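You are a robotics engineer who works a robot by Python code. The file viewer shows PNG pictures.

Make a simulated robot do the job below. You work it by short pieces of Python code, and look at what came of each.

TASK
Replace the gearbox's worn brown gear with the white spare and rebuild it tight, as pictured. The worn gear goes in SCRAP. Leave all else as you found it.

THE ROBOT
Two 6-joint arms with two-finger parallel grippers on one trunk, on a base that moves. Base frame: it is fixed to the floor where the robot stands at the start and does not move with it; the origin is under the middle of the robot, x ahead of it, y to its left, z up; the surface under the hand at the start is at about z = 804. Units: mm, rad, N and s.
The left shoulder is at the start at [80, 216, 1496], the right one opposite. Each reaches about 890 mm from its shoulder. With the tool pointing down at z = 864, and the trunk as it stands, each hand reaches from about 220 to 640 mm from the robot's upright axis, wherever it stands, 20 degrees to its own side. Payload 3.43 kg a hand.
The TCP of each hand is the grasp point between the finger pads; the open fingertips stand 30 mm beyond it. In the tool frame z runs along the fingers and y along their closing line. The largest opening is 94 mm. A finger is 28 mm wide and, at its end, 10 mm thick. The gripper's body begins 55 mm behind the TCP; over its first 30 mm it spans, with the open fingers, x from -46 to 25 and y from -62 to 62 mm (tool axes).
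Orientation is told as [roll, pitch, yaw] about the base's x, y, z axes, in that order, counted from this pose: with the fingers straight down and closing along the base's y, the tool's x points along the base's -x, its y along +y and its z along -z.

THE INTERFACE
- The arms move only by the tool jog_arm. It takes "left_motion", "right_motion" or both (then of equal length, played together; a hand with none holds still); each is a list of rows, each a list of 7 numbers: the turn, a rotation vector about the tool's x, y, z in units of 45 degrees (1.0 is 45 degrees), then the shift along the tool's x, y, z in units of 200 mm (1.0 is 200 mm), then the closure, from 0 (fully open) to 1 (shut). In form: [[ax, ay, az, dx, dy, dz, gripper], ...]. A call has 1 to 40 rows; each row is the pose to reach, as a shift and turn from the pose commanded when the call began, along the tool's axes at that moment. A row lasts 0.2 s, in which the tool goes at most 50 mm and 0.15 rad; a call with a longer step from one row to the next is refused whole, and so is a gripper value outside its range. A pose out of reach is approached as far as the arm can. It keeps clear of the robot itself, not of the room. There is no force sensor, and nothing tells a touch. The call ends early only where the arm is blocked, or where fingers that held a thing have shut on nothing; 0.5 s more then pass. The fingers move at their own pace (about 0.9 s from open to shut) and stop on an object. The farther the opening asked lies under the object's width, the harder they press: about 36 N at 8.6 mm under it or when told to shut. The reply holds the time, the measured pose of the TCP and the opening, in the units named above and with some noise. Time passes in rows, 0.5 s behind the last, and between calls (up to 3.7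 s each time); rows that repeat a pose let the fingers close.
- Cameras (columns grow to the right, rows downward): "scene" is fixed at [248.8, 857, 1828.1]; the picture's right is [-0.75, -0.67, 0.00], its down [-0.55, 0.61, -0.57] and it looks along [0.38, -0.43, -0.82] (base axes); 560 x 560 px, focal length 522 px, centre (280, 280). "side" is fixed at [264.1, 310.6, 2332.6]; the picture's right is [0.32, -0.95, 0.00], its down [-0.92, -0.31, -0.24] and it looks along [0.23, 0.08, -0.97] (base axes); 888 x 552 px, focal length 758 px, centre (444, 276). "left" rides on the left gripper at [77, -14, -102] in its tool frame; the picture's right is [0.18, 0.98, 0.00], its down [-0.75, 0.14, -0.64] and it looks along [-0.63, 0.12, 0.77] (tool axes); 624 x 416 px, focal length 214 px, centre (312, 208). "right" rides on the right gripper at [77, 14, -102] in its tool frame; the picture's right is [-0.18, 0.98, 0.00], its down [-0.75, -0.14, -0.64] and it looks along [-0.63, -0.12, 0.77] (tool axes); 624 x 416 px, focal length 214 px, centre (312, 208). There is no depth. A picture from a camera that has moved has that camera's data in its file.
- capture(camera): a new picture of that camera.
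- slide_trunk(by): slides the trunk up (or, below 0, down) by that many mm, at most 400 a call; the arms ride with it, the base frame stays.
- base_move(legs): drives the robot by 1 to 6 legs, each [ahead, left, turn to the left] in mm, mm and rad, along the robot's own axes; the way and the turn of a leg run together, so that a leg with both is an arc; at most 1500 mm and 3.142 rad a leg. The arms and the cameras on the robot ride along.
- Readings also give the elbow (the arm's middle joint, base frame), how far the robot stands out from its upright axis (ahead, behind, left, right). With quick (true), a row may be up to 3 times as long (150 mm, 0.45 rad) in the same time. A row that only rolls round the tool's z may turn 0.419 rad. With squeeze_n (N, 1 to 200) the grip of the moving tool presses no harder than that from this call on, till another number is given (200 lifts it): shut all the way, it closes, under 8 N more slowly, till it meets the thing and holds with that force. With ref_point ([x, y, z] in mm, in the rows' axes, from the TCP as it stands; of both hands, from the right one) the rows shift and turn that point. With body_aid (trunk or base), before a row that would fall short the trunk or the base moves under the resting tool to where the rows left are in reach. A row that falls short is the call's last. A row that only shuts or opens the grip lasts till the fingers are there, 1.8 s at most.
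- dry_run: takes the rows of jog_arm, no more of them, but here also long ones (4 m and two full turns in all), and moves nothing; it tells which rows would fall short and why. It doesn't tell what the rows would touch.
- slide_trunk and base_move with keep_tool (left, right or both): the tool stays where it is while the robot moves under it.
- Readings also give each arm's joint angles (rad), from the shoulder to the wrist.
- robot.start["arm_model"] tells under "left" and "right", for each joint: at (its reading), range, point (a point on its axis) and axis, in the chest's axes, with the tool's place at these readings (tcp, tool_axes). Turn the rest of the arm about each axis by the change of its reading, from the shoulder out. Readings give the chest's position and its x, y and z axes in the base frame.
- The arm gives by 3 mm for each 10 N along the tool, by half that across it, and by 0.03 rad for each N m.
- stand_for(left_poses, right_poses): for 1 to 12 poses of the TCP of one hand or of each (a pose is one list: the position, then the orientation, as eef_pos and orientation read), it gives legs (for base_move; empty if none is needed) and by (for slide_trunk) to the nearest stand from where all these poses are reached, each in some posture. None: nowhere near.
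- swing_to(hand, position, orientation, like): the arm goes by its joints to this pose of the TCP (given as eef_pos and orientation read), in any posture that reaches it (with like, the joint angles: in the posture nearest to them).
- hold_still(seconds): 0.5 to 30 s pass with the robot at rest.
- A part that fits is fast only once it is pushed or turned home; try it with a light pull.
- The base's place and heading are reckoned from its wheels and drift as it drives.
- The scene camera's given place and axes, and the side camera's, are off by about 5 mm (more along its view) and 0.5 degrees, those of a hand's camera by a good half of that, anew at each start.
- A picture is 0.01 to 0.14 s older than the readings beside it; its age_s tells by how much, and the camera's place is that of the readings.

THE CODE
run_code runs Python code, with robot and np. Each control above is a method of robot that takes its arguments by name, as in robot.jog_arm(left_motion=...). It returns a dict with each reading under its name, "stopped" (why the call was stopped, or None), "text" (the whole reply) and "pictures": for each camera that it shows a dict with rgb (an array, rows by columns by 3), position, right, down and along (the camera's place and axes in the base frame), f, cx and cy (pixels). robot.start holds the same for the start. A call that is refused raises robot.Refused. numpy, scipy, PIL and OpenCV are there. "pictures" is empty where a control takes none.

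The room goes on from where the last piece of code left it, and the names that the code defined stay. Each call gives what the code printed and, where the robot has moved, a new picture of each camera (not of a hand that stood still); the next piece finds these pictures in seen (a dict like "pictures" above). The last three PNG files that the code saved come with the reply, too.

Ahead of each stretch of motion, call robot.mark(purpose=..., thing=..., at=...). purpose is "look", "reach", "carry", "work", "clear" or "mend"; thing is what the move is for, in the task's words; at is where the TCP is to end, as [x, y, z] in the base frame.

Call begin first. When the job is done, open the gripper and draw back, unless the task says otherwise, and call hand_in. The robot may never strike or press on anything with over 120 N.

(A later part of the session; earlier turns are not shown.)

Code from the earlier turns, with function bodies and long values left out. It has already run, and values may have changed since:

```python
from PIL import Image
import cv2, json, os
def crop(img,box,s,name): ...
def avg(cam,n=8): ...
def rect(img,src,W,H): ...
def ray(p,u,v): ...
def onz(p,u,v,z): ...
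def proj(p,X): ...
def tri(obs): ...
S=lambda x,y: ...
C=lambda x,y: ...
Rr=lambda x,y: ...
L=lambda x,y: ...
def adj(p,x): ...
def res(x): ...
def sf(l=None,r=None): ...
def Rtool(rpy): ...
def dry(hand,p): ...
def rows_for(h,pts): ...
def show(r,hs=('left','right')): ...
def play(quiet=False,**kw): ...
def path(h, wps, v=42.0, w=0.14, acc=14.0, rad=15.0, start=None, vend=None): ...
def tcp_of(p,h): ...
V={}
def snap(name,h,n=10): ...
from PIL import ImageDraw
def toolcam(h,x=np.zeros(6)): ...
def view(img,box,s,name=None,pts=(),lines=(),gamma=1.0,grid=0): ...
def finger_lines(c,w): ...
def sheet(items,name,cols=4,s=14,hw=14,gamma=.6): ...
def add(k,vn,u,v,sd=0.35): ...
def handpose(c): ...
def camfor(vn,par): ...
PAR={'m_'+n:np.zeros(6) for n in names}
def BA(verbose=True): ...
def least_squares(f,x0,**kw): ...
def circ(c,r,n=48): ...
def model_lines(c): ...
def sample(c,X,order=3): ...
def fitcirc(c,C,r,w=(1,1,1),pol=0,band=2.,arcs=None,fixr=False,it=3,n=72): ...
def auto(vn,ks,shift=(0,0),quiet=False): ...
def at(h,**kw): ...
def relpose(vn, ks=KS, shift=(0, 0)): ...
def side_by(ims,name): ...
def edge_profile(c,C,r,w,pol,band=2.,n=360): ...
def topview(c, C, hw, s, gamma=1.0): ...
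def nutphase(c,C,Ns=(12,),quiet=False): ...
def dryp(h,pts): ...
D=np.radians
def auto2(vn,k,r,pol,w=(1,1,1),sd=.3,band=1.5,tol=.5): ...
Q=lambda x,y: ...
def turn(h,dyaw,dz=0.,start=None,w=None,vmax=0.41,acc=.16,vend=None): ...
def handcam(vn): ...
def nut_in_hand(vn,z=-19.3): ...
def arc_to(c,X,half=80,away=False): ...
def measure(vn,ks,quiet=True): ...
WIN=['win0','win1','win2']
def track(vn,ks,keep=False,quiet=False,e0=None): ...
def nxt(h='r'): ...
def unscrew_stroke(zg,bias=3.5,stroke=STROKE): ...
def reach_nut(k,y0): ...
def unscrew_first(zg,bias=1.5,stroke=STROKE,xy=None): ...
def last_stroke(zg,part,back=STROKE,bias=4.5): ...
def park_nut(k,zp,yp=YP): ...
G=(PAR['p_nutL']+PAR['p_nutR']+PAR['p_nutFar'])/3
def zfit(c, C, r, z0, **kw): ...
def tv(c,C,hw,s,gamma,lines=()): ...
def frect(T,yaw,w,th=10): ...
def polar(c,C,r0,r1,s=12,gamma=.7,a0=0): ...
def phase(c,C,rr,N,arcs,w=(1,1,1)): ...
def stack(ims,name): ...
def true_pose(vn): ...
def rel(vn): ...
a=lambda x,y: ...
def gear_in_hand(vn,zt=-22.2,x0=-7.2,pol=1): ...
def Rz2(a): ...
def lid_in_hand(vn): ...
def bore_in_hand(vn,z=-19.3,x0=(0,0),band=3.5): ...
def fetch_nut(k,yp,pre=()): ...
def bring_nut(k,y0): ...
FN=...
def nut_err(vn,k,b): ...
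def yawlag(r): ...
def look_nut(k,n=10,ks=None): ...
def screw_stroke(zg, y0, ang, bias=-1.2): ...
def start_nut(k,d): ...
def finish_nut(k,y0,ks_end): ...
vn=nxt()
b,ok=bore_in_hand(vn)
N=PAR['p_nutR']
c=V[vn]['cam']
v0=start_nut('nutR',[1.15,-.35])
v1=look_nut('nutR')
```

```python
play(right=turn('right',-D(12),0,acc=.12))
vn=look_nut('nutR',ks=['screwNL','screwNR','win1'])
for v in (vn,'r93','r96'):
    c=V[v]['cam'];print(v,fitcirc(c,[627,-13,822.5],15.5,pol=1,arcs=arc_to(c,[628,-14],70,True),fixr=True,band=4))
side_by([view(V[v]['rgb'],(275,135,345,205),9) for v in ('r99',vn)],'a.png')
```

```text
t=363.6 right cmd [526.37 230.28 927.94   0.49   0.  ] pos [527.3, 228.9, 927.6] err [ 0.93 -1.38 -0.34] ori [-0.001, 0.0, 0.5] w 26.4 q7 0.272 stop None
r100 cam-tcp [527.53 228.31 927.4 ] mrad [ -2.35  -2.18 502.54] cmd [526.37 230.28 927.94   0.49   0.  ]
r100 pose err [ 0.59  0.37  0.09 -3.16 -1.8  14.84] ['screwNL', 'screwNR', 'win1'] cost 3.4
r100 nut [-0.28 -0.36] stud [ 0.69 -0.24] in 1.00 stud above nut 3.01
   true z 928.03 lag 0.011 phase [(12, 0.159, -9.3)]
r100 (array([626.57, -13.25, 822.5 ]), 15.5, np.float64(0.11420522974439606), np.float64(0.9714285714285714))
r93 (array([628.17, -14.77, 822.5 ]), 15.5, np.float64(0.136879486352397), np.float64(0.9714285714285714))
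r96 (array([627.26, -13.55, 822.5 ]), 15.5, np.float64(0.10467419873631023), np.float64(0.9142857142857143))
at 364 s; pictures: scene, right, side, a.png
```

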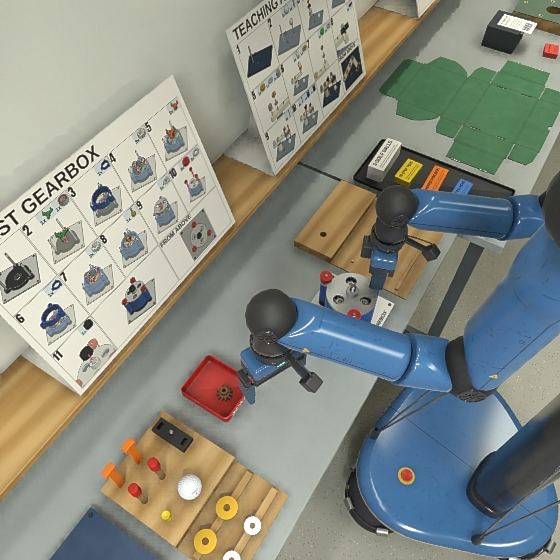

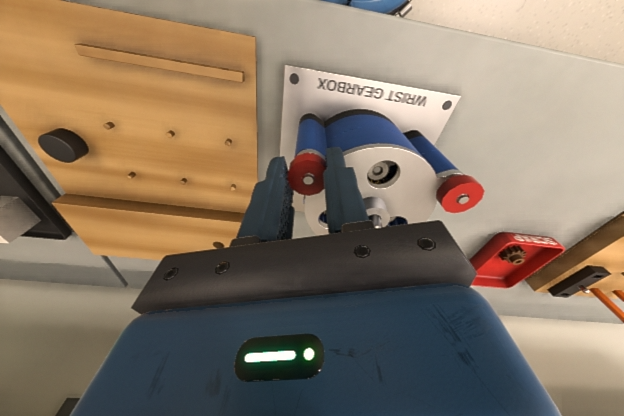

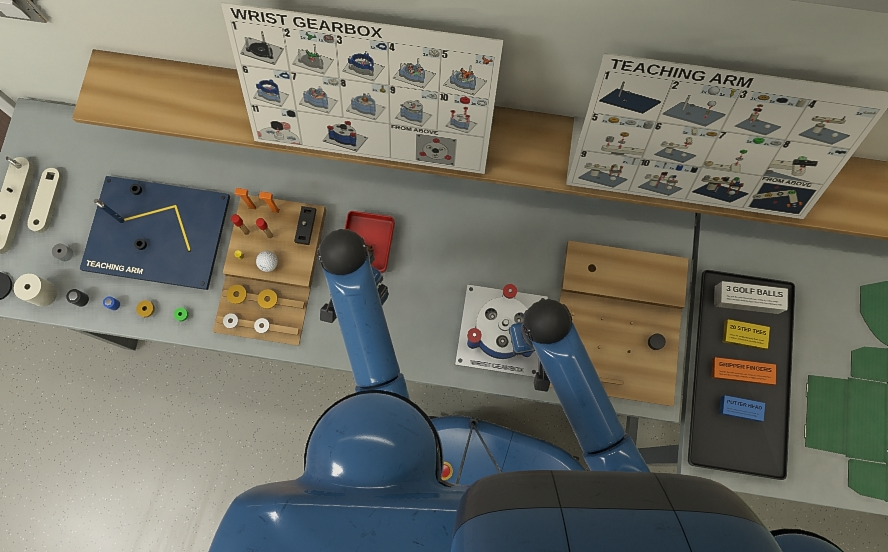

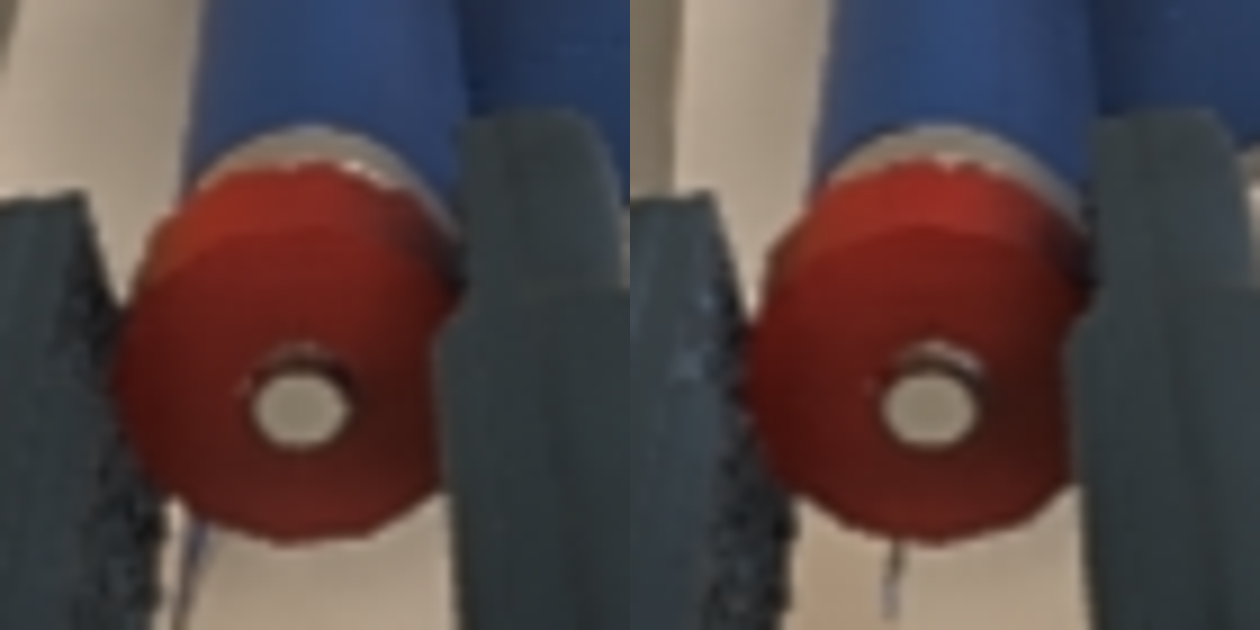

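```python
N=PAR['p_nutR'];robot.mark(purpose='clear',thing='red nut (right)',at=[N[0],N[1],965])
play(right=[at('right',w=38)])
def knob_in_hand(vn,zt=-14.8):
    c=handcam(vn)
    a=fitcirc(c,[-.7,0,zt],15.4,pol=1,arcs=[(-60,60)],fixr=True,band=4);b=fitcirc(c,[0,0,zt-18],16,pol=1,arcs=[(130,230)],fixr=True,band=4)
    print(vn,'knob top',a[0][:2],'%.2f'%a[3],'bottom',b[0][:2],'%.2f'%b[3])
    return a[0][:2]+[.7,0],a[3]>.7
knob_in_hand('r3');knob_in_hand('r5')
KP=np.array([627.2,-13.6]);xy=KP-[.7,-.4]
pts=path('right',[[None,None,962],[590,75,950,D(10),46],[xy[0],xy[1],890,0,46],[None,None,863]],vend=8,acc=12,w=.147)
assert dryp('right',pts)
robot.mark(purpose='reach',thing='gearbox knob',at=[KP[0],KP[1],837])
play(right=pts)
vn=nxt();snap(vn,'right',10);b,ok=knob_in_hand(vn,822.2-863)
assert ok and np.linalg.norm(b)<3.5
play(right=[at('right',dx=b[0],dy=b[1],z=z) for z in (857,848,841,837.3)])
vn=nxt();snap(vn,'right',10);b,ok=knob_in_hand(vn)
assert ok and np.linalg.norm(b)<2.5
p0=at('right',dx=.6*b[0],dy=b[1])
play(right=[p0,np.r_[p0[:4],0]] if np.linalg.norm(b)>.6 else [at('right',w=0)])
vn=nxt();snap(vn,'right',10);b,ok=knob_in_hand(vn)
```

```text
t=364.1 right cmd [526.37 230.28 927.94   0.49  38.  ] pos [527.5, 229.0, 927.3] err [ 1.13 -1.28 -0.64] ori [-0.002, -0.001, 0.494] w 37.5 q7 0.281 stop None
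r3 knob top [-0.98 -0.01] 0.90 bottom [-0.26 -0.01] 1.00
r5 knob top [-0.96  0.  ] 0.90 bottom [-0.27  0.04] 1.00
t=366.7 right cmd [626.5 -13.2 863.    0.   46. ] pos [628.5, -12.5, 861.7] err [ 2.   0.7 -1.3] ori [0.001, -0.001, -0.003] w 45.6 q7 0.086 stop None
r101 cam-tcp [627.6  -12.34 861.34] mrad [ 3.71 -1.35 -2.86] cmd [626.5 -13.2 863.    0.   46. ]
r101 knob top [-0.27 -1.54] 1.00 bottom [ 0.17 -1.52] 1.00
t=367.9 right cmd [626.93 -14.74 837.3    0.    46.  ] pos [628.0, -15.4, 837.2] err [ 1.07 -0.66 -0.1 ] ori [0.001, -0.001, -0.003] w 45.6 q7 0.079 stop None
r102 cam-tcp [627.01 -16.31 836.69] mrad [ 0.63 -2.57 -3.46] cmd [626.93 -14.74 837.3    0.    46.  ]
r102 knob top [-0.77  1.7 ] 1.00 bottom [0.19 1.56] 1.00
t=368.8 right cmd [626.89 -13.04 837.3    0.     0.  ] pos [628.6, -14.1, 836.6] err [ 1.71 -1.06 -0.7 ] ori [0.001, -0.001, -0.003] w 30.8 q7 0.086 stop None
r103 cam-tcp [627.38 -12.79 836.31] mrad [ 3.26 -1.93 -1.71] cmd [626.89 -13.04 837.3    0.     0.  ]
r103 knob top [-0.11  0.12] 0.90 bottom [0.8  0.08] 1.00
at 369 s; pictures: scene, right, side
```

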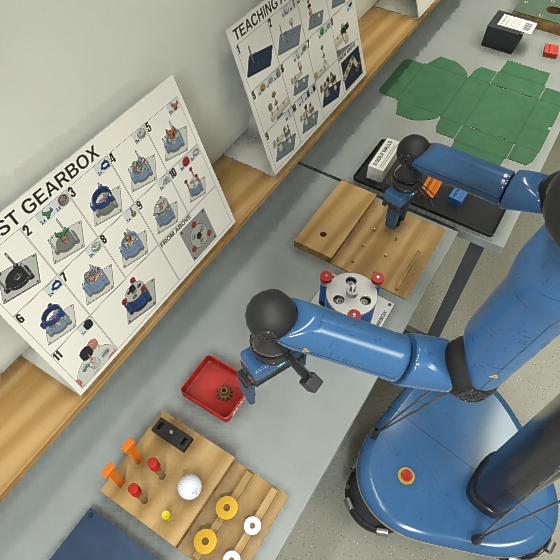

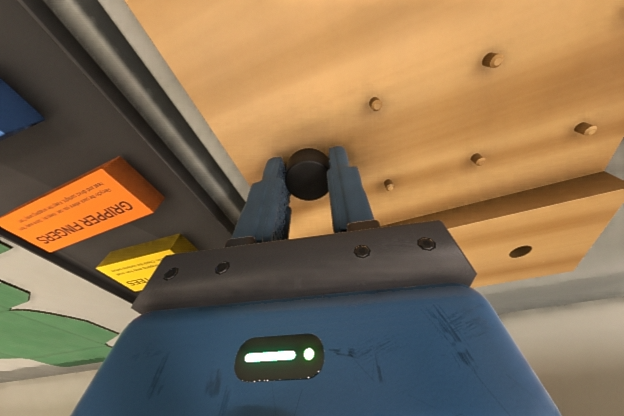

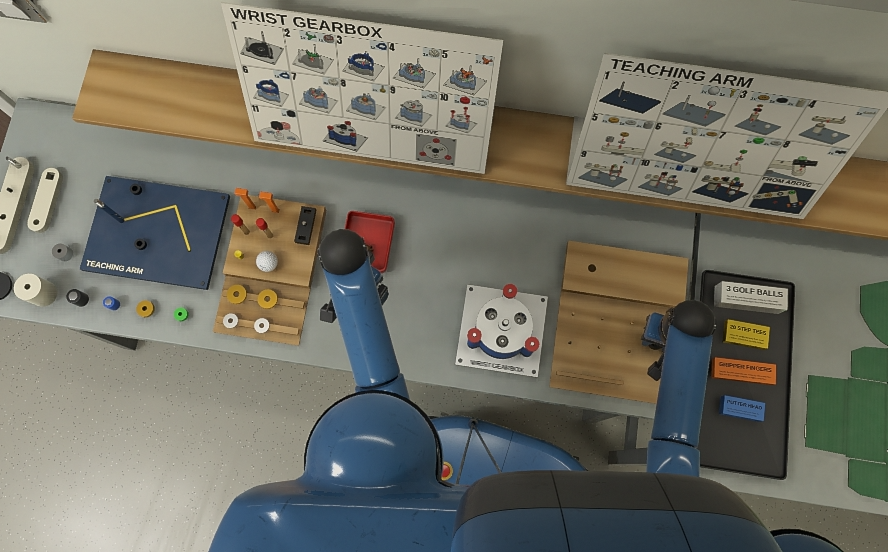

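```python
ob=[]
for v in ('r8','r10','r96','r95','r88'):
    c=V[v]['cam'] if int(v[1:])>50 else camfor(v,PAR);o=fitcirc(c,[G[0],G[1],923],4.7,pol=-1,band=1.5);print(v,o)
    if int(v[1:])>50: ob.append((c,*proj(c,o[0])))
SH=tri(ob)[0];print('shaft',SH)
KT=SH[:2]-[.5,.1];xy=KT-[.9,-.5]
p1=path('right',[[None,None,875],[600,90,975],[xy[0],xy[1],978]],acc=12,vend=9,w=.147)
p2=[np.r_[xy,z,0,0] for z in (974,967,962,959.5)]
assert dryp('right',p1+p2)
robot.mark(purpose='carry',thing='gearbox knob',at=[KT[0],KT[1],943])
play(right=p1+p2)
FK=['screwNL','screwNR','screwFL','nutL','nutR','win1']
vn=nxt();snap(vn,'right',12);e,n=track(vn,FK,e0=[1,-.5,0,0,0,0]);print(true_pose(vn)[0],KT);knob_in_hand(vn)
e,n=track('r3',FK[:5],keep=True);print(true_pose('r3')[0])
```

```text
r8 (array([548.52, 289.41, 923.  ]), np.float64(4.516951519210109), np.float64(0.005188015551463643), np.float64(1.0))
r10 (array([548.62, 289.22, 923.  ]), np.float64(4.409962528823443), np.float64(0.11516130316152884), np.float64(1.0))
r96 (array([548.57, 289.81, 923.  ]), np.float64(4.551532748798924), np.float64(0.030041944264325604), np.float64(1.0))
r95 (array([548.66, 289.75, 923.  ]), np.float64(4.490983873101034), np.float64(0.05616631352033474), np.float64(1.0))
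r88 (array([548.71, 289.71, 923.  ]), np.float64(4.641036531218074), np.float64(0.0575084371305854), np.float64(1.0))
shaft [548.64 289.77 922.95]
t=372.7 right cmd [547.24 290.17 959.5    0.     0.  ] pos [549.0, 289.3, 959.7] err [ 1.76 -0.87  0.2 ] ori [0.001, -0.001, -0.003] w 30.7 q7 0.838 stop None
r104 cam-tcp [547.97 289.45 959.96] mrad [ 1.46 -1.01 -2.57] cmd [547.24 290.17 959.5    0.     0.  ]
r104 pose err [ 0.58 -0.6   0.08  0.28 -1.74 -2.12] ['screwNL', 'screwNR', 'screwFL', 'nutL', 'nutR', 'win1'] cost 1.6
[547.81 289.57 959.58  -0.01] [548.14 289.67]
r104 knob top [-0.07  0.13] 0.90 bottom [0.74 0.11] 0.96
r3 pose err [-0.    0.04  0.97 -1.33  0.4  -0.42] ['screwNR', 'screwFL', 'nutL', 'nutR'] cost 0.5
[548.6  289.64 943.97  -0.  ]
at 373 s; pictures: scene, right, side
```

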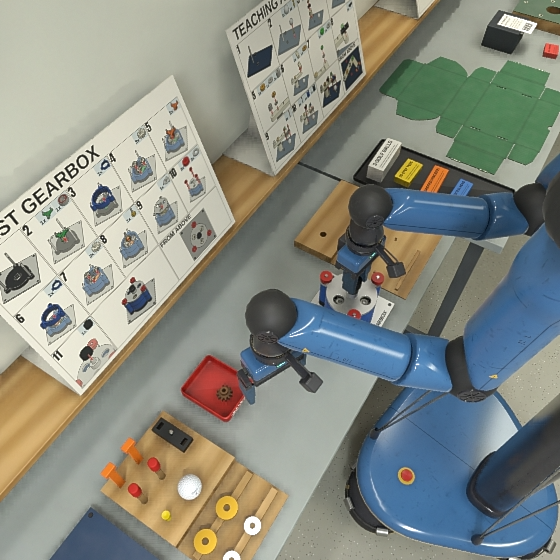

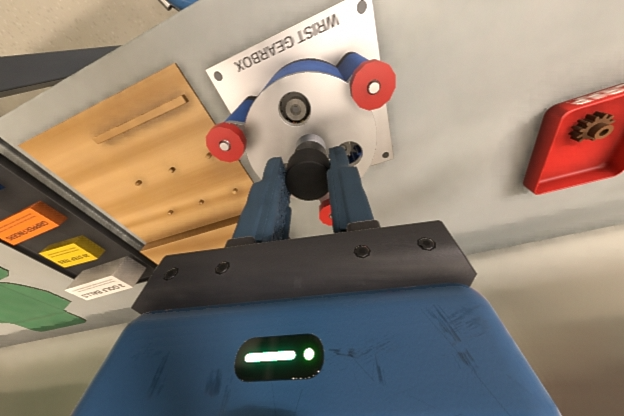

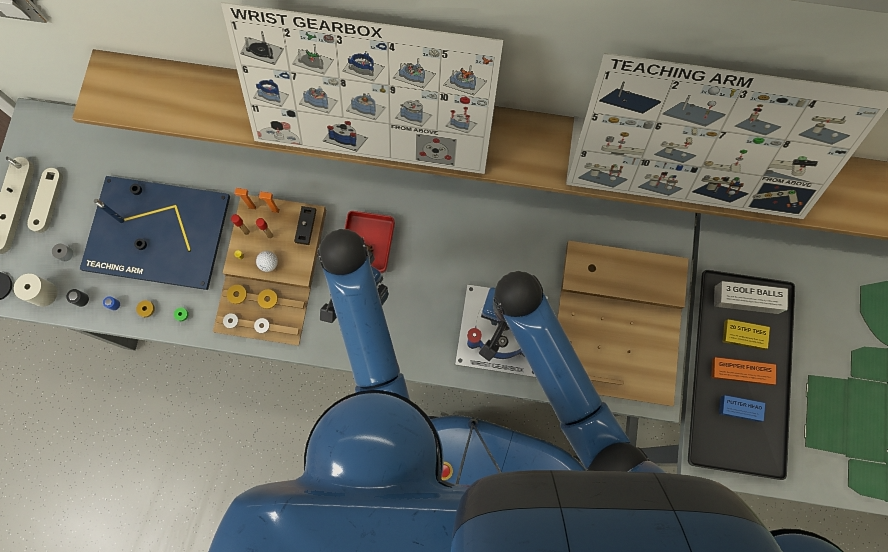

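```python
robot.mark(purpose='work',thing='gearbox knob',at=[KT[0],KT[1],943])
def kstep(zs,dx=0,dy=0,ez=0):
    play(right=[at('right',dx=dx,dy=dy,z=z) for z in zs])
    vn=nxt();snap(vn,'right',12);e,n=track(vn,FK,e0=[.7,-.5,ez,0,0,0]);print('   true',true_pose(vn)[0]);knob_in_hand(vn);return vn,e
vn,e=kstep((957.5,955.5,953,950.5),.15,.1)
if e[2]<2:
    vn,e=kstep((948,945.5,943,940.5),ez=3)
vl=nxt('l');snap(vl,'left',12);side_by([view(V[v]['rgb'],(255,115,365,225),5,gamma=.7) for v in ('r3',vn)]+[view(V[vl]['rgb'],(0,130,110,240),5,gamma=.8)],'a.png')
```

```text
t=373.8 right cmd [547.39 290.27 950.5    0.     0.  ] pos [549.4, 290.5, 949.1] err [ 2.01  0.23 -1.4 ] ori [0.001, -0.001, -0.003] w 30.7 q7 0.838 stop None
r105 cam-tcp [547.4  289.78 950.08] mrad [ 1.19 -1.2  -1.76] cmd [547.39 290.27 950.5    0.     0.  ]
r105 pose err [ 0.48 -0.82 -0.68  0.47 -1.46 -2.15] ['screwNL', 'screwNR', 'screwFL', 'nutL', 'nutR', 'win1'] cost 1.7
   true [547.87 289.45 949.82  -0.01]
r105 knob top [-0.07  0.17] 0.90 bottom [0.57 0.6 ] 0.76
t=374.8 right cmd [547.39 290.27 940.5    0.     0.  ] pos [549.2, 291.2, 943.0] err [1.81 0.93 2.5 ] ori [0.003, -0.003, -0.003] w 30.7 q7 0.838 stop None
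r106 cam-tcp [549.26 290.61 944.71] mrad [ 2.34 -4.61 -1.52] cmd [547.39 290.27 940.5    0.     0.  ]
r106 pose err [ 0.88 -0.28  4.01  1.17 -3.57 -2.64] ['screwNR', 'screwFL', 'nutL', 'nutR', 'win1'] cost 5.0
   true [548.27 289.99 944.51  -0.01]
r106 knob top [-0.08  0.15] 0.90 bottom [0.83 0.06] 1.00
l107 cam-tcp [522.09 572.43 977.03] mrad [   0.42   -1.69 -261.33] cmd [520.   570.   978.    -0.26  94.  ]
at 375 s; pictures: scene, right, side, a.png
```

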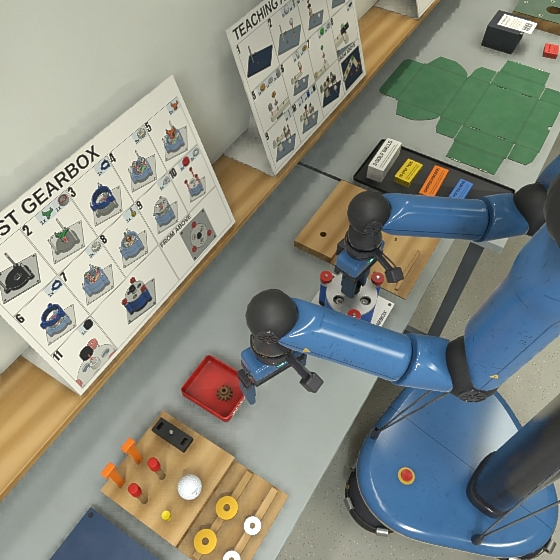

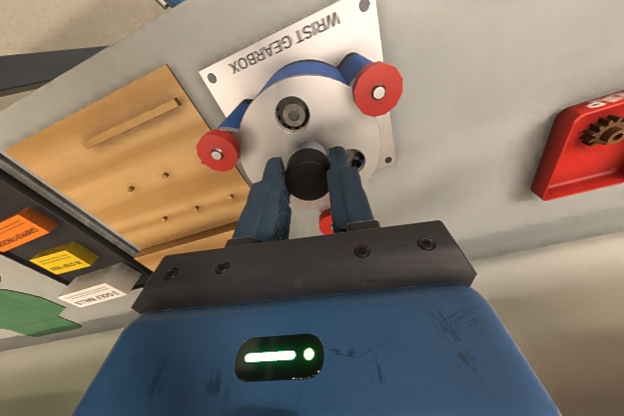

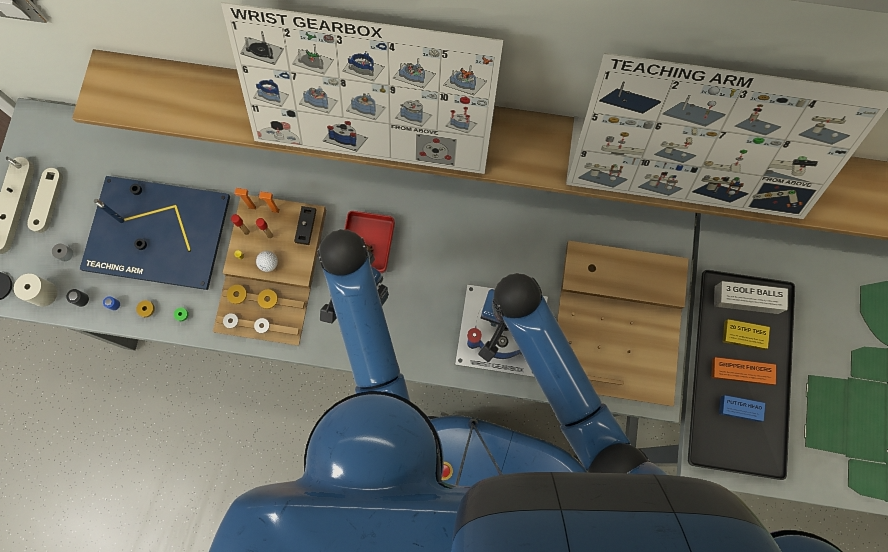

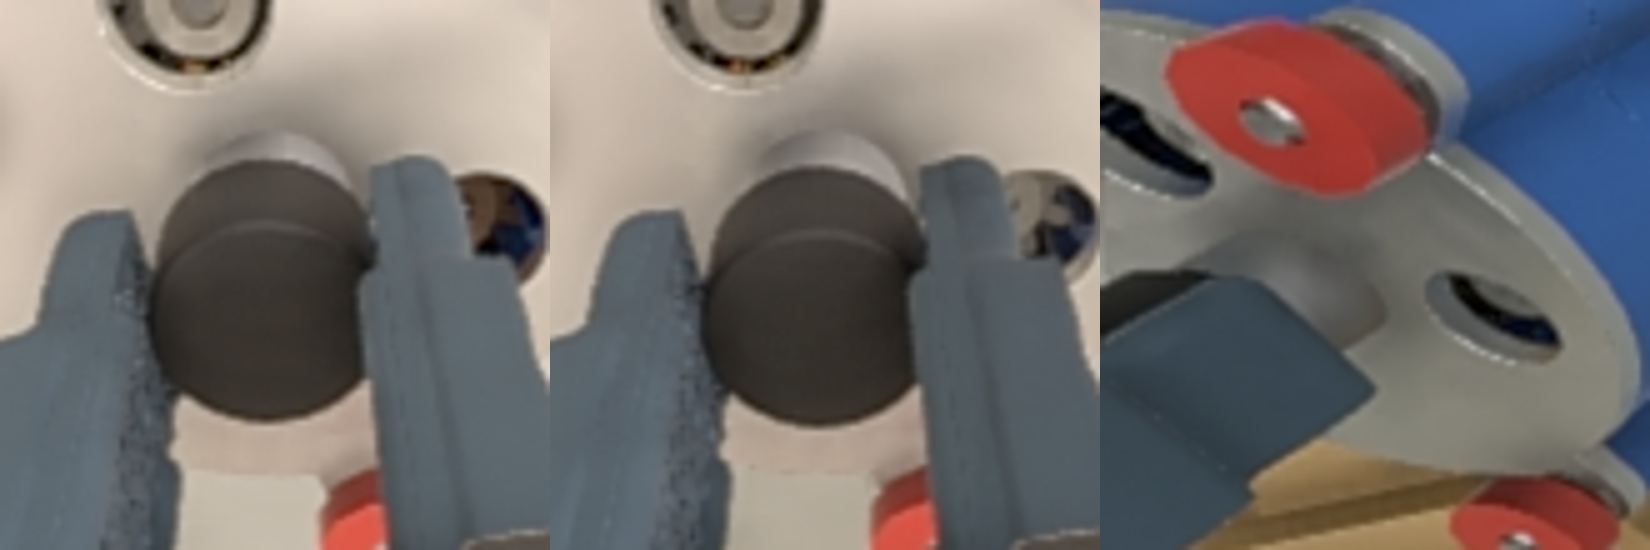

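```python
vn,e=kstep((938.5,936.8,935.5),ez=7)
def knob_world(vn):
    c=V[vn]['cam'];return zfit(c,SH,15.4,929,pol=1,arcs=[(-60,60)],fixr=True,band=3)[0],zfit(c,SH,16,911,pol=1,arcs=[(130,230)],fixr=True,band=3)[0]
for v in ('r3','r106',vn): print(v,knob_world(v))
side_by([view(V[v]['rgb'],(255,115,365,225),5,gamma=.7) for v in ('r3','r106',vn)],'a.png')
```

```text
t=375.7 right cmd [547.39 290.27 935.5    0.     0.  ] pos [550.0, 290.1, 942.6] err [ 2.61 -0.17  7.1 ] ori [0.001, -0.001, -0.003] w 30.7 q7 0.838 stop None
r108 cam-tcp [548.51 289.32 943.73] mrad [ 2.05 -3.35 -2.36] cmd [547.39 290.27 935.5    0.     0.  ]
r108 pose err [ 0.95 -0.    8.07  0.54 -2.05 -2.09] ['screwNR', 'screwFL', 'nutL', 'nutR', 'win1'] cost 4.1
   true [548.34 290.27 943.57  -0.01]
r108 knob top [-0.06  0.12] 0.90 bottom [0.83 0.04] 1.00
r3 (np.float64(927.6863165836394), np.float64(910.6278536881247))
r106 (np.float64(929.2015297156878), np.float64(912.3697617782314))
r108 (np.float64(928.0026674994106), np.float64(911.5512712985258))
at 376 s; pictures: scene, side, a.png
```

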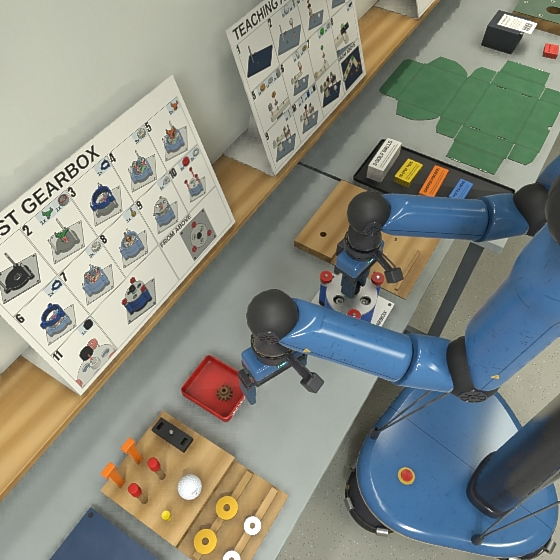

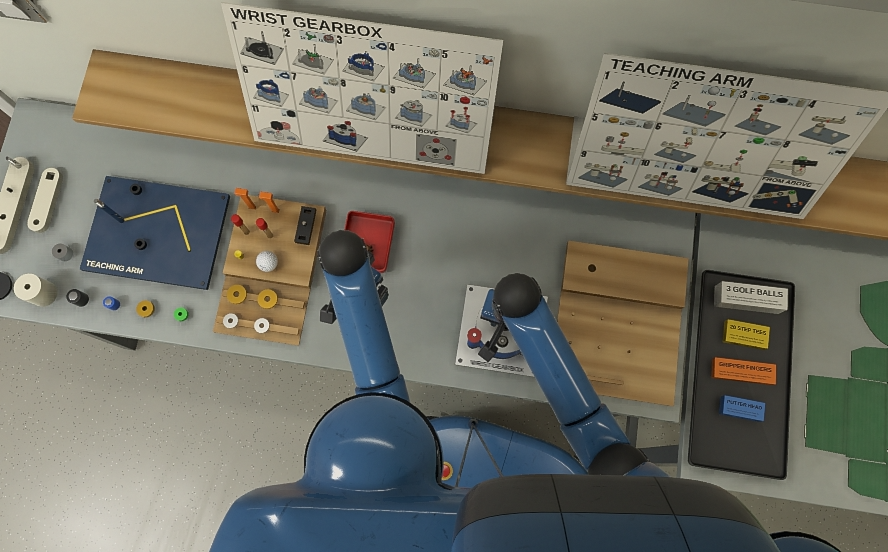

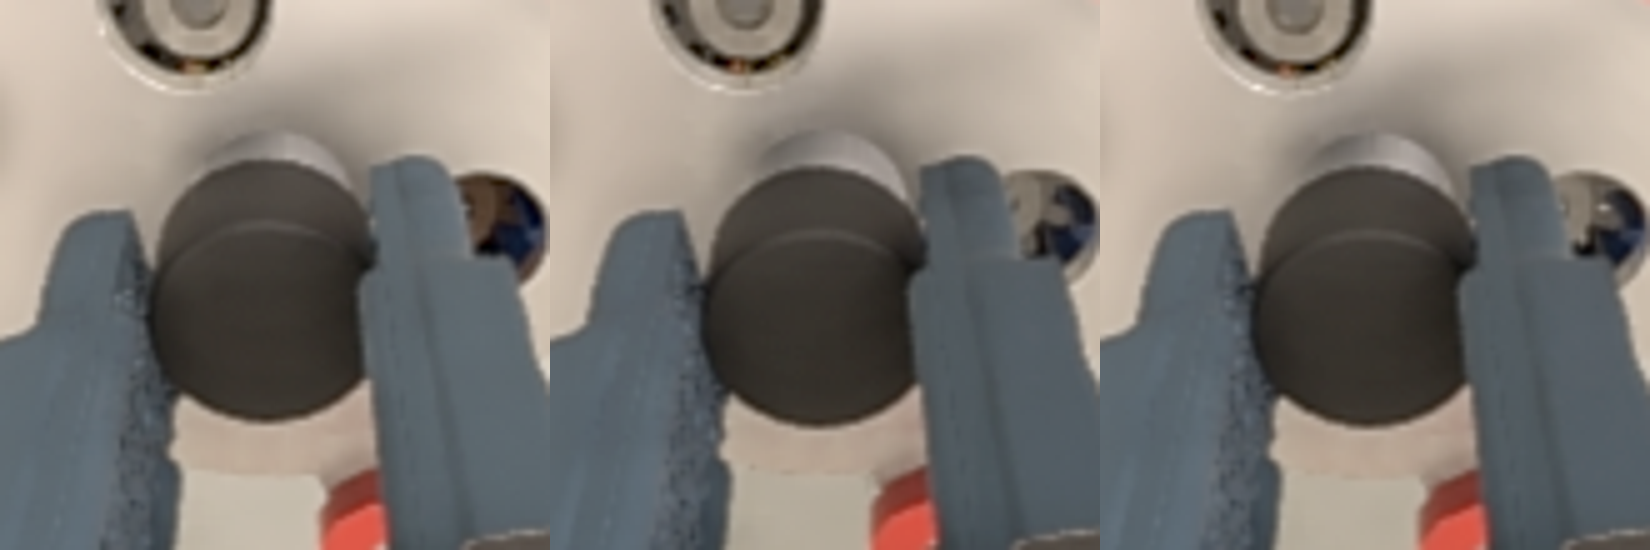

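```python
vn,e=kstep((933.8,932.3),ez=11)
print(knob_world(vn))
```

```text
t=376.3 right cmd [547.39 290.27 932.3    0.     0.  ] pos [549.8, 290.4, 942.5] err [ 2.41  0.13 10.2 ] ori [0.002, -0.007, -0.003] w 30.7 q7 0.84 stop None
r109 cam-tcp [548.66 290.1  942.58] mrad [ 2.49 -6.66 -1.86] cmd [547.39 290.27 932.3    0.     0.  ]
r109 pose err [ 1.02  0.36 11.18  0.66 -5.25 -2.89] ['screwNR', 'screwFL', 'nutL', 'nutR', 'win1'] cost 10.1
   true [548.4  290.63 943.48  -0.01]
r109 knob top [-0.06  0.09] 0.93 bottom [0.83 0.04] 1.00
(np.float64(928.0616865044834), np.float64(911.6393793161446))
at 376 s; pictures: scene, side
```

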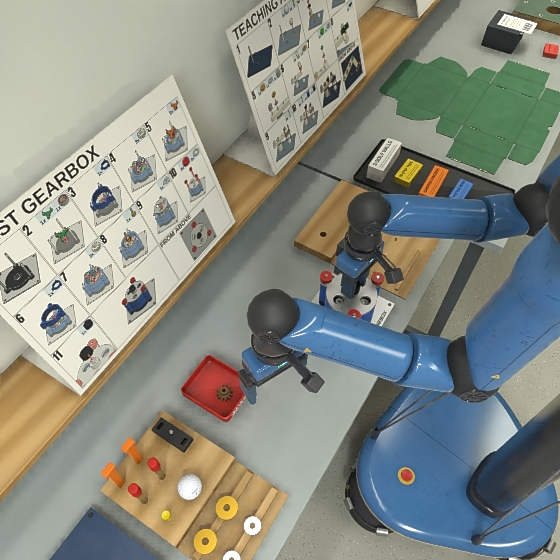

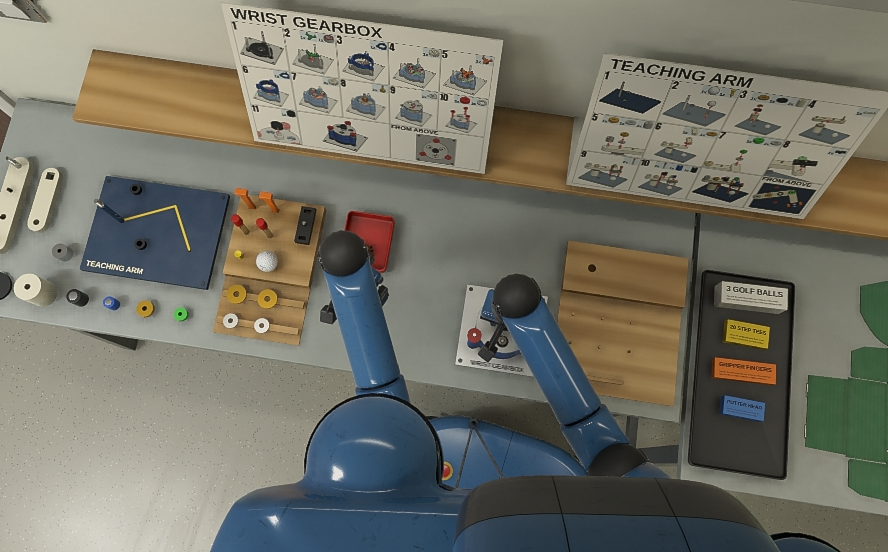

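```python
vn,e=kstep((937,941.5,944.3,946),ez=-1.5)
print(knob_world(vn))
side_by([view(V[v]['rgb'],(265,90,345,205),6,gamma=.6) for v in ('r108',vn)],'a.png')
```

```text
t=377.4 right cmd [547.39 290.27 946.     0.     0.  ] pos [548.1, 289.3, 944.0] err [ 0.71 -0.97 -2.  ] ori [0.001, -0.001, -0.002] w 30.7 q7 0.84 stop None
r110 cam-tcp [547.48 291.02 944.33] mrad [ 1.81 -2.04 -2.13] cmd [547.39 290.27 946.     0.     0.  ]
r110 pose err [ 0.31  0.4  -0.79  0.22 -1.95 -1.92] ['screwNL', 'screwNR', 'screwFL', 'nutL', 'nutR', 'win1'] cost 1.9
   true [547.7  290.67 945.21  -0.01]
r110 knob top [-0.03  0.09] 0.90 bottom [0.82 0.05] 1.00
(np.float64(929.0370781433568), np.float64(911.6323882738867))
at 377 s; pictures: scene, side, a.png
```

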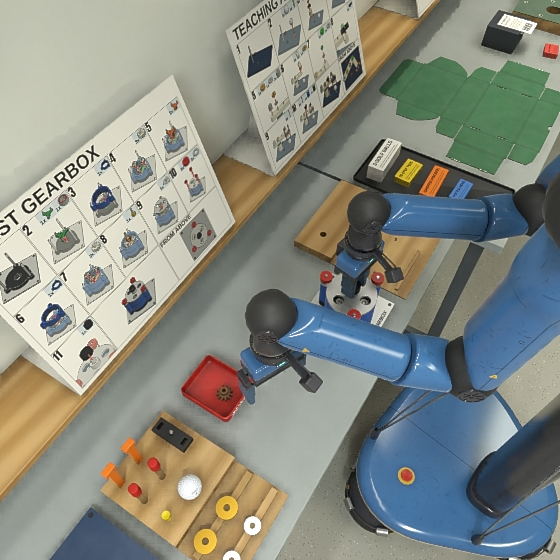

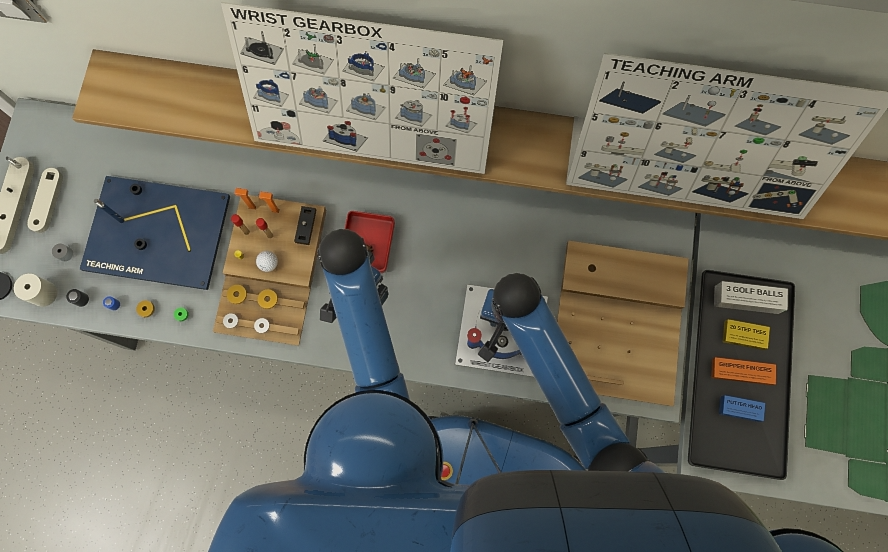

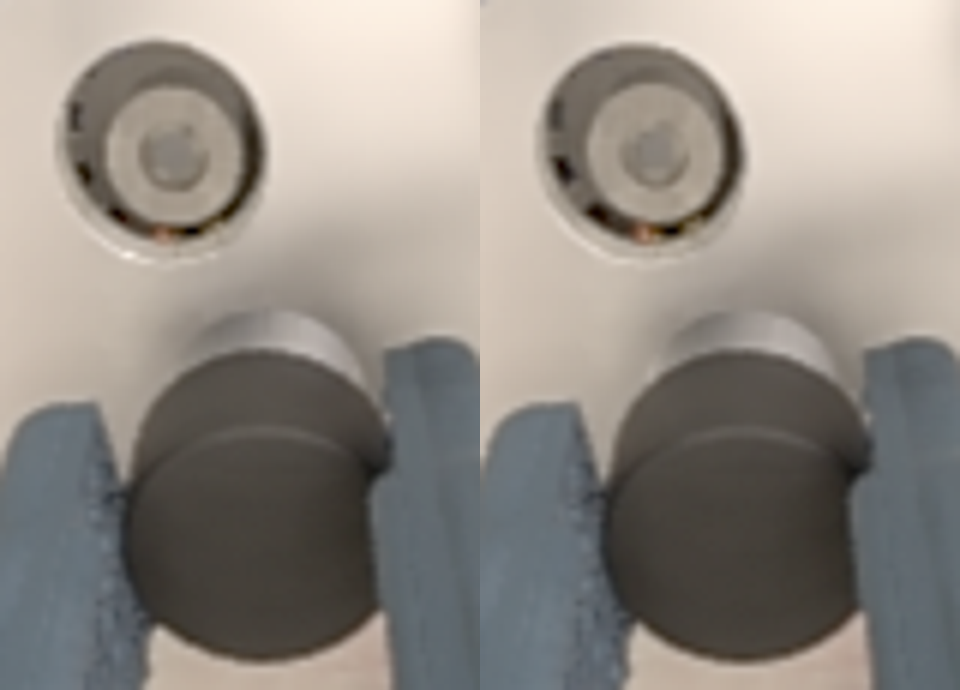

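```python
vn,e=kstep((947.8,),ez=-2)
print(knob_world(vn))
```

```text
t=378.6 right cmd [547.39 290.27 947.8    0.     0.  ] pos [548.0, 289.5, 946.8] err [ 0.61 -0.77 -1.  ] ori [0.001, -0.001, -0.002] w 30.7 q7 0.84 stop None
r111 cam-tcp [548.89 290.9  946.06] mrad [ 0.54 -2.32 -3.15] cmd [547.39 290.27 947.8    0.     0.  ]
r111 pose err [ 0.92  0.72 -0.93 -0.23 -1.47 -1.98] ['screwNR', 'screwFL', 'nutL', 'nutR', 'win1'] cost 1.6
   true [548.31 290.99 946.87  -0.01]
r111 knob top [-0.03  0.11] 0.90 bottom [ 0.89 -0.02] 1.00
(np.float64(931.8066361267978), np.float64(913.9130908693522))
at 379 s; pictures: scene, side
```

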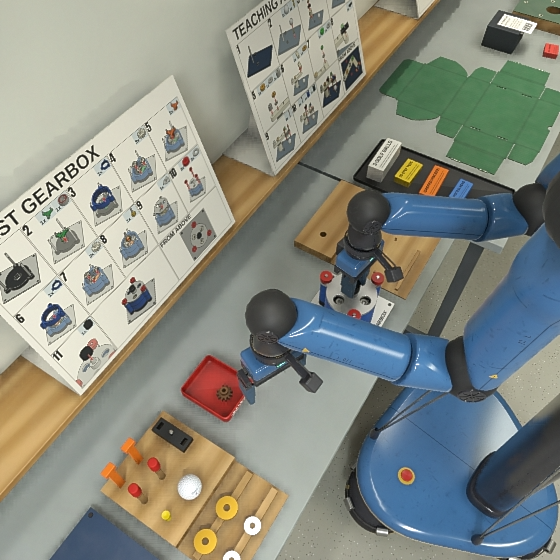

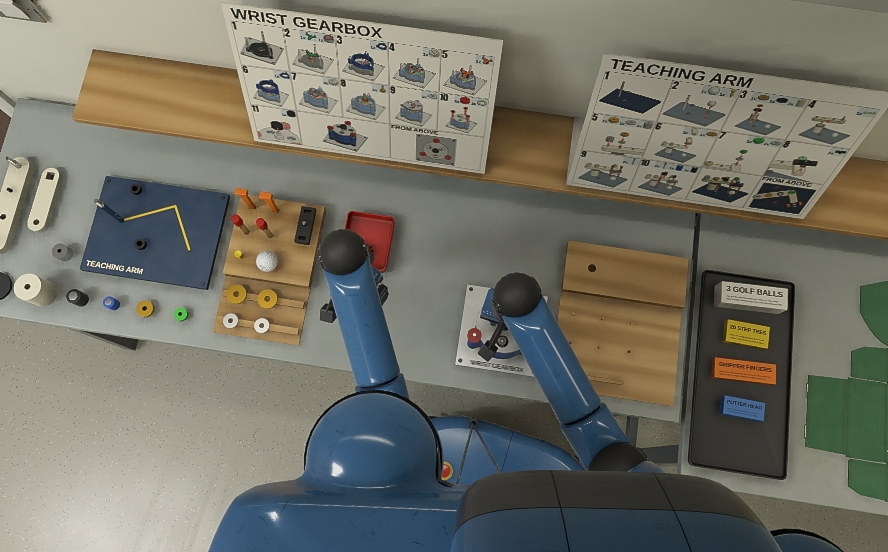

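```python
q=snap('r111b','right',40);vl2=nxt('l');snap(vl2,'left',30)
side_by([view(V[v]['rgb'],(278,116,308,138),17,gamma=.6) for v in ('r108','r110','r111b')],'a.png')
side_by([view(V[v]['rgb'],(0,130,110,210),7,gamma=.5) for v in (vl,vl2)],'b.png')
e,n=track('l52',['screwNL','nutFar','nutL'],e0=[1,1,-1,0,0,0])
c=V['l52']['cam']
for v in ('l32','l33','l34','l51'):
    cc=V[v]['cam'];print(v,zfit(cc,G,11,885,w=(1,1,0),pol=-1,band=2,arcs=[(40,100)],fixr=True))
view(c['rgb'],(25,150,85,205),16,'c.png',gamma=.7,lines=[proj(c,circ([G[0],G[1],z],11)) for z in (874.6,885)])
```

```text
r111b cam-tcp [548.89 290.9  946.06] mrad [ 0.54 -2.32 -3.15] cmd [547.39 290.27 947.8    0.     0.  ]
l112 cam-tcp [521.71 572.02 977.42] mrad [  -1.76    0.58 -259.46] cmd [520.   570.   978.    -0.26  94.  ]
l52 pose err [ 0.18  0.34 -1.91  0.21 -0.08  3.94] ['screwNL'] cost 0.2
l32 (np.float64(886.5130172798321), np.float64(10.908362216948463), array([ 0.16, -0.04]), np.float64(1.0))
l33 (np.float64(886.058814166463), np.float64(10.914928575586858), array([ 0.26, -0.06]), np.float64(1.0))
l34 (np.float64(886.396707613176), np.float64(10.874888820132421), array([ 0., -0.]), np.float64(0.8666666666666667))
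l51 (np.float64(886.8253366363049), np.float64(10.889029432497647), array([ 0.12, -0.03]), np.float64(1.0))
at 379 s; pictures: a.png, b.png, c.png
```

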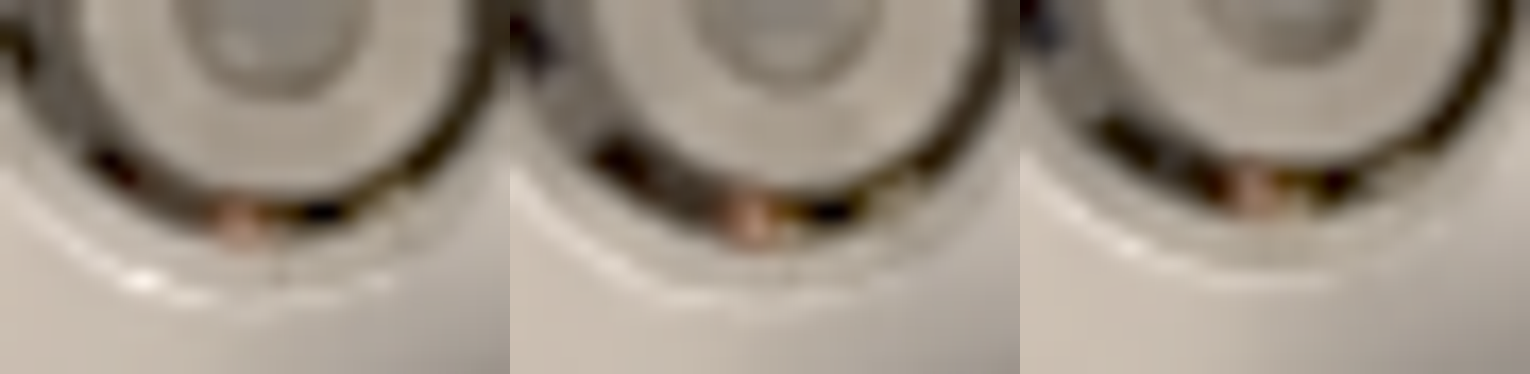

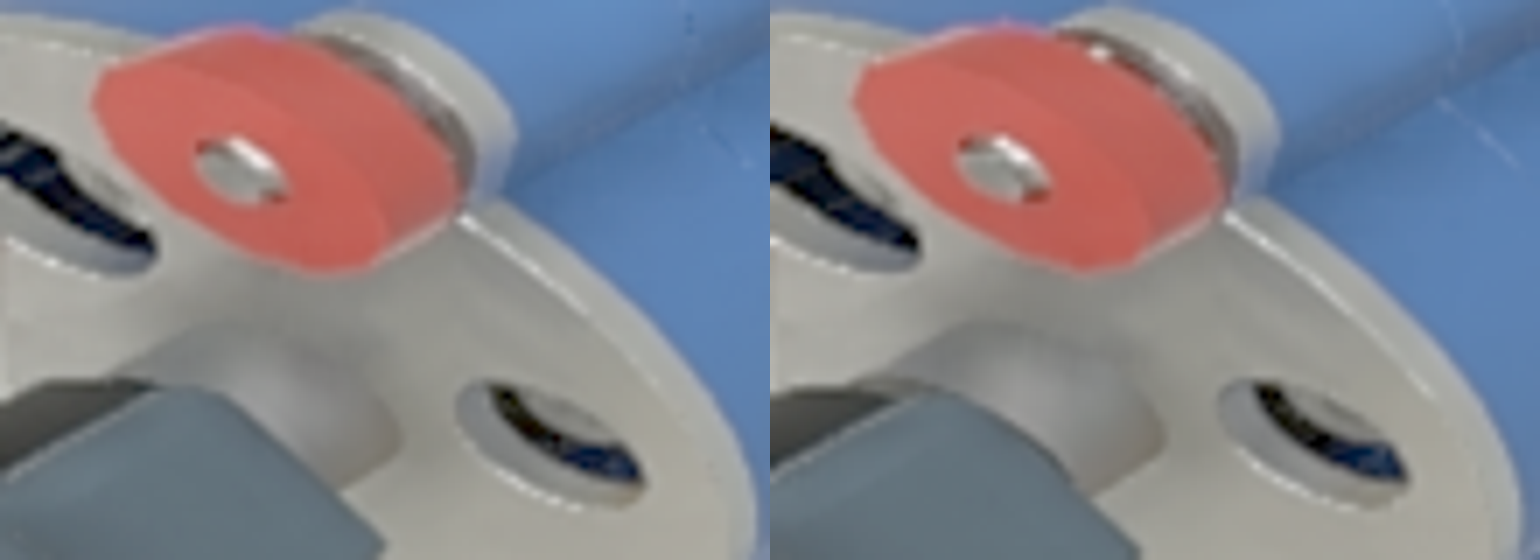

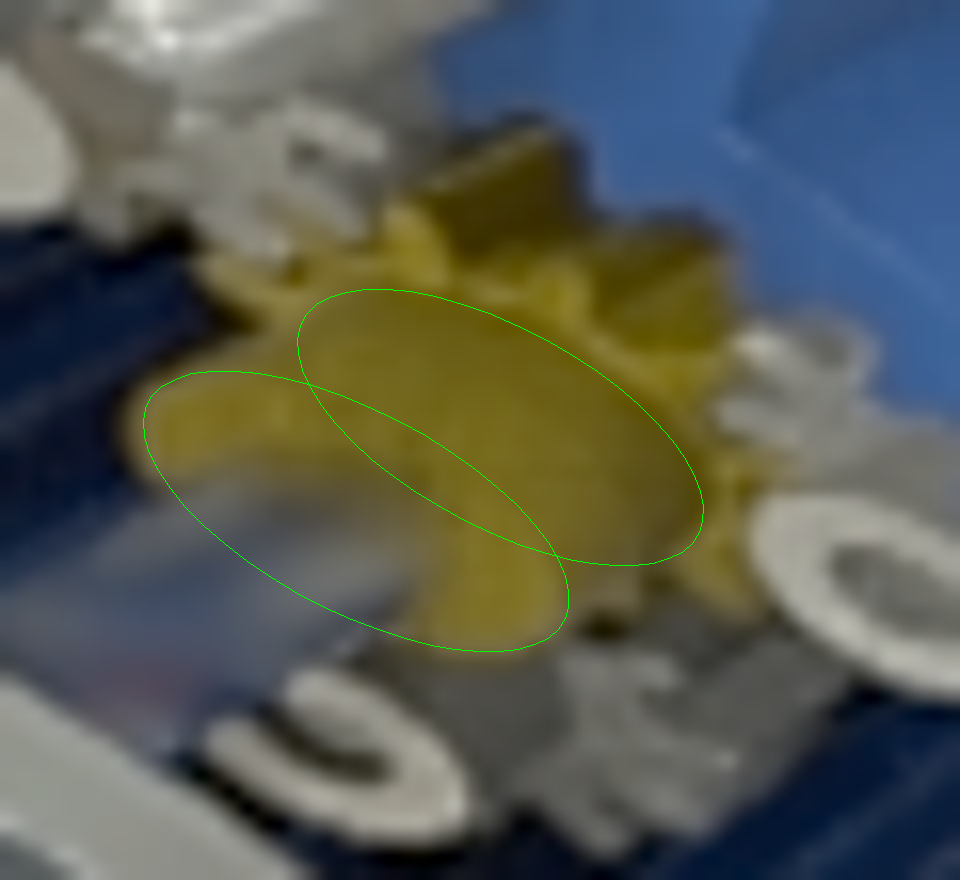

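```python
vn,e=kstep((949.8,),ez=-2)
print(knob_world(vn))
```

```text
t=379.1 right cmd [547.39 290.27 949.8    0.     0.  ] pos [548.5, 292.7, 949.3] err [ 1.11  2.43 -0.5 ] ori [0.001, -0.001, -0.002] w 30.7 q7 0.84 stop None
r113 cam-tcp [548.27 291.44 948.22] mrad [ 1.17 -1.85 -2.22] cmd [547.39 290.27 949.8    0.     0.  ]
r113 pose err [ 1.27  0.91 -0.98  0.86 -1.76 -2.3 ] ['screwNR', 'screwFL', 'nutL', 'nutR', 'win1'] cost 2.6
   true [548.66 291.18 948.82  -0.01]
r113 knob top [-0.04  0.1 ] 0.90 bottom [0.25 0.52] 0.64
(np.float64(934.6566109885954), np.float64(914.636775609952))
at 379 s; pictures: scene, side
```

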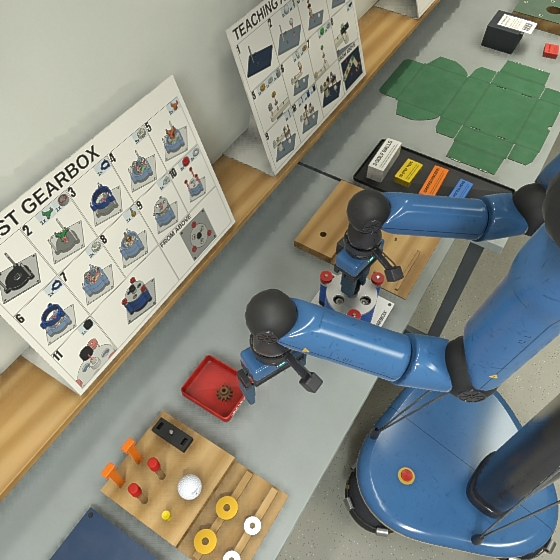

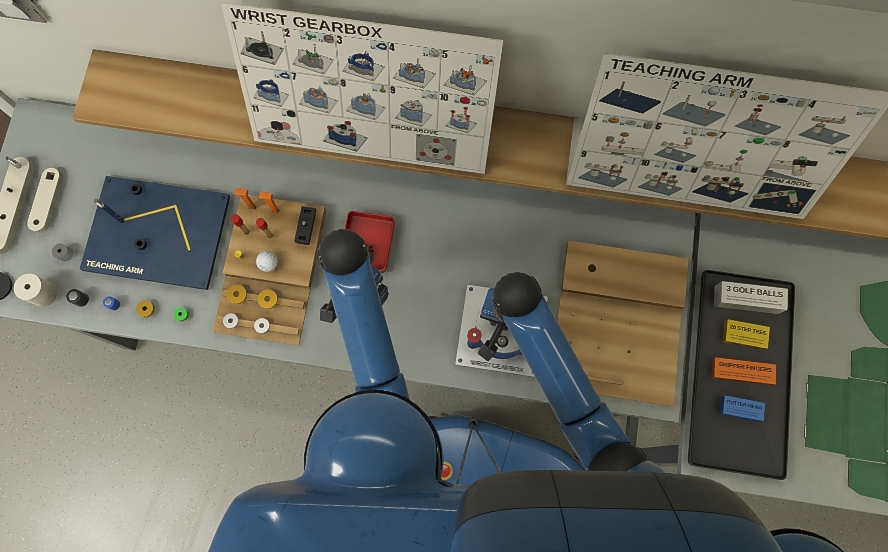

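```python
snap('r113b','right',40);V['r113b']['cam']=dict(V['r113']['cam'],rgb=V['r113b']['rgb'])
e,n=track('r4',FK[:5],keep=True)
ims=[]
for v in ('r3','r4','r105','r104','r106','r113b'):
    im=topview(V[v]['cam'],[528,286,874.6],14,18,.6);ImageDraw.Draw(im).text((4,4),v,fill=(0,255,0));ims.append(im)
side_by(ims[:3],'t1.png');side_by(ims[3:],'t2.png');stack([Image.open('t1.png'),Image.open('t2.png')],'a.png')
os.remove('t1.png');os.remove('t2.png')
for v in ('r3','r5','r103','r104','r106','r109','r113b'):
    c=handcam(v)
    a=fitcirc(c,[-.5,0,-14.8],15.4,pol=1,arcs=[(-45,45)],fixr=True);b=fitcirc(c,[0,0,-32.8],16,pol=1,arcs=[(135,225)],fixr=True)
    print(v,a[0][:2],b[0][:2])
```

```text
r113b cam-tcp [548.27 291.44 948.22] mrad [ 1.17 -1.85 -2.22] cmd [547.39 290.27 949.8    0.     0.  ]
r4 pose err [ 0.49  0.3   0.44 -1.43  0.65 -0.54] ['screwNR', 'screwFL', 'nutL', 'nutR'] cost 0.6
r3 [-0.96 -0.01] [-0.26 -0.03]
r5 [-0.94 -0.02] [-0.28  0.05]
r103 [-0.09  0.08] [0.79 0.06]
r104 [-0.04  0.11] [0.7  0.11]
r106 [-0.05  0.11] [0.84 0.05]
r109 [-0.02  0.08] [0.82 0.02]
r113b [-0.01  0.1 ] [0.05 0.38]
at 379 s; pictures: a.png
```

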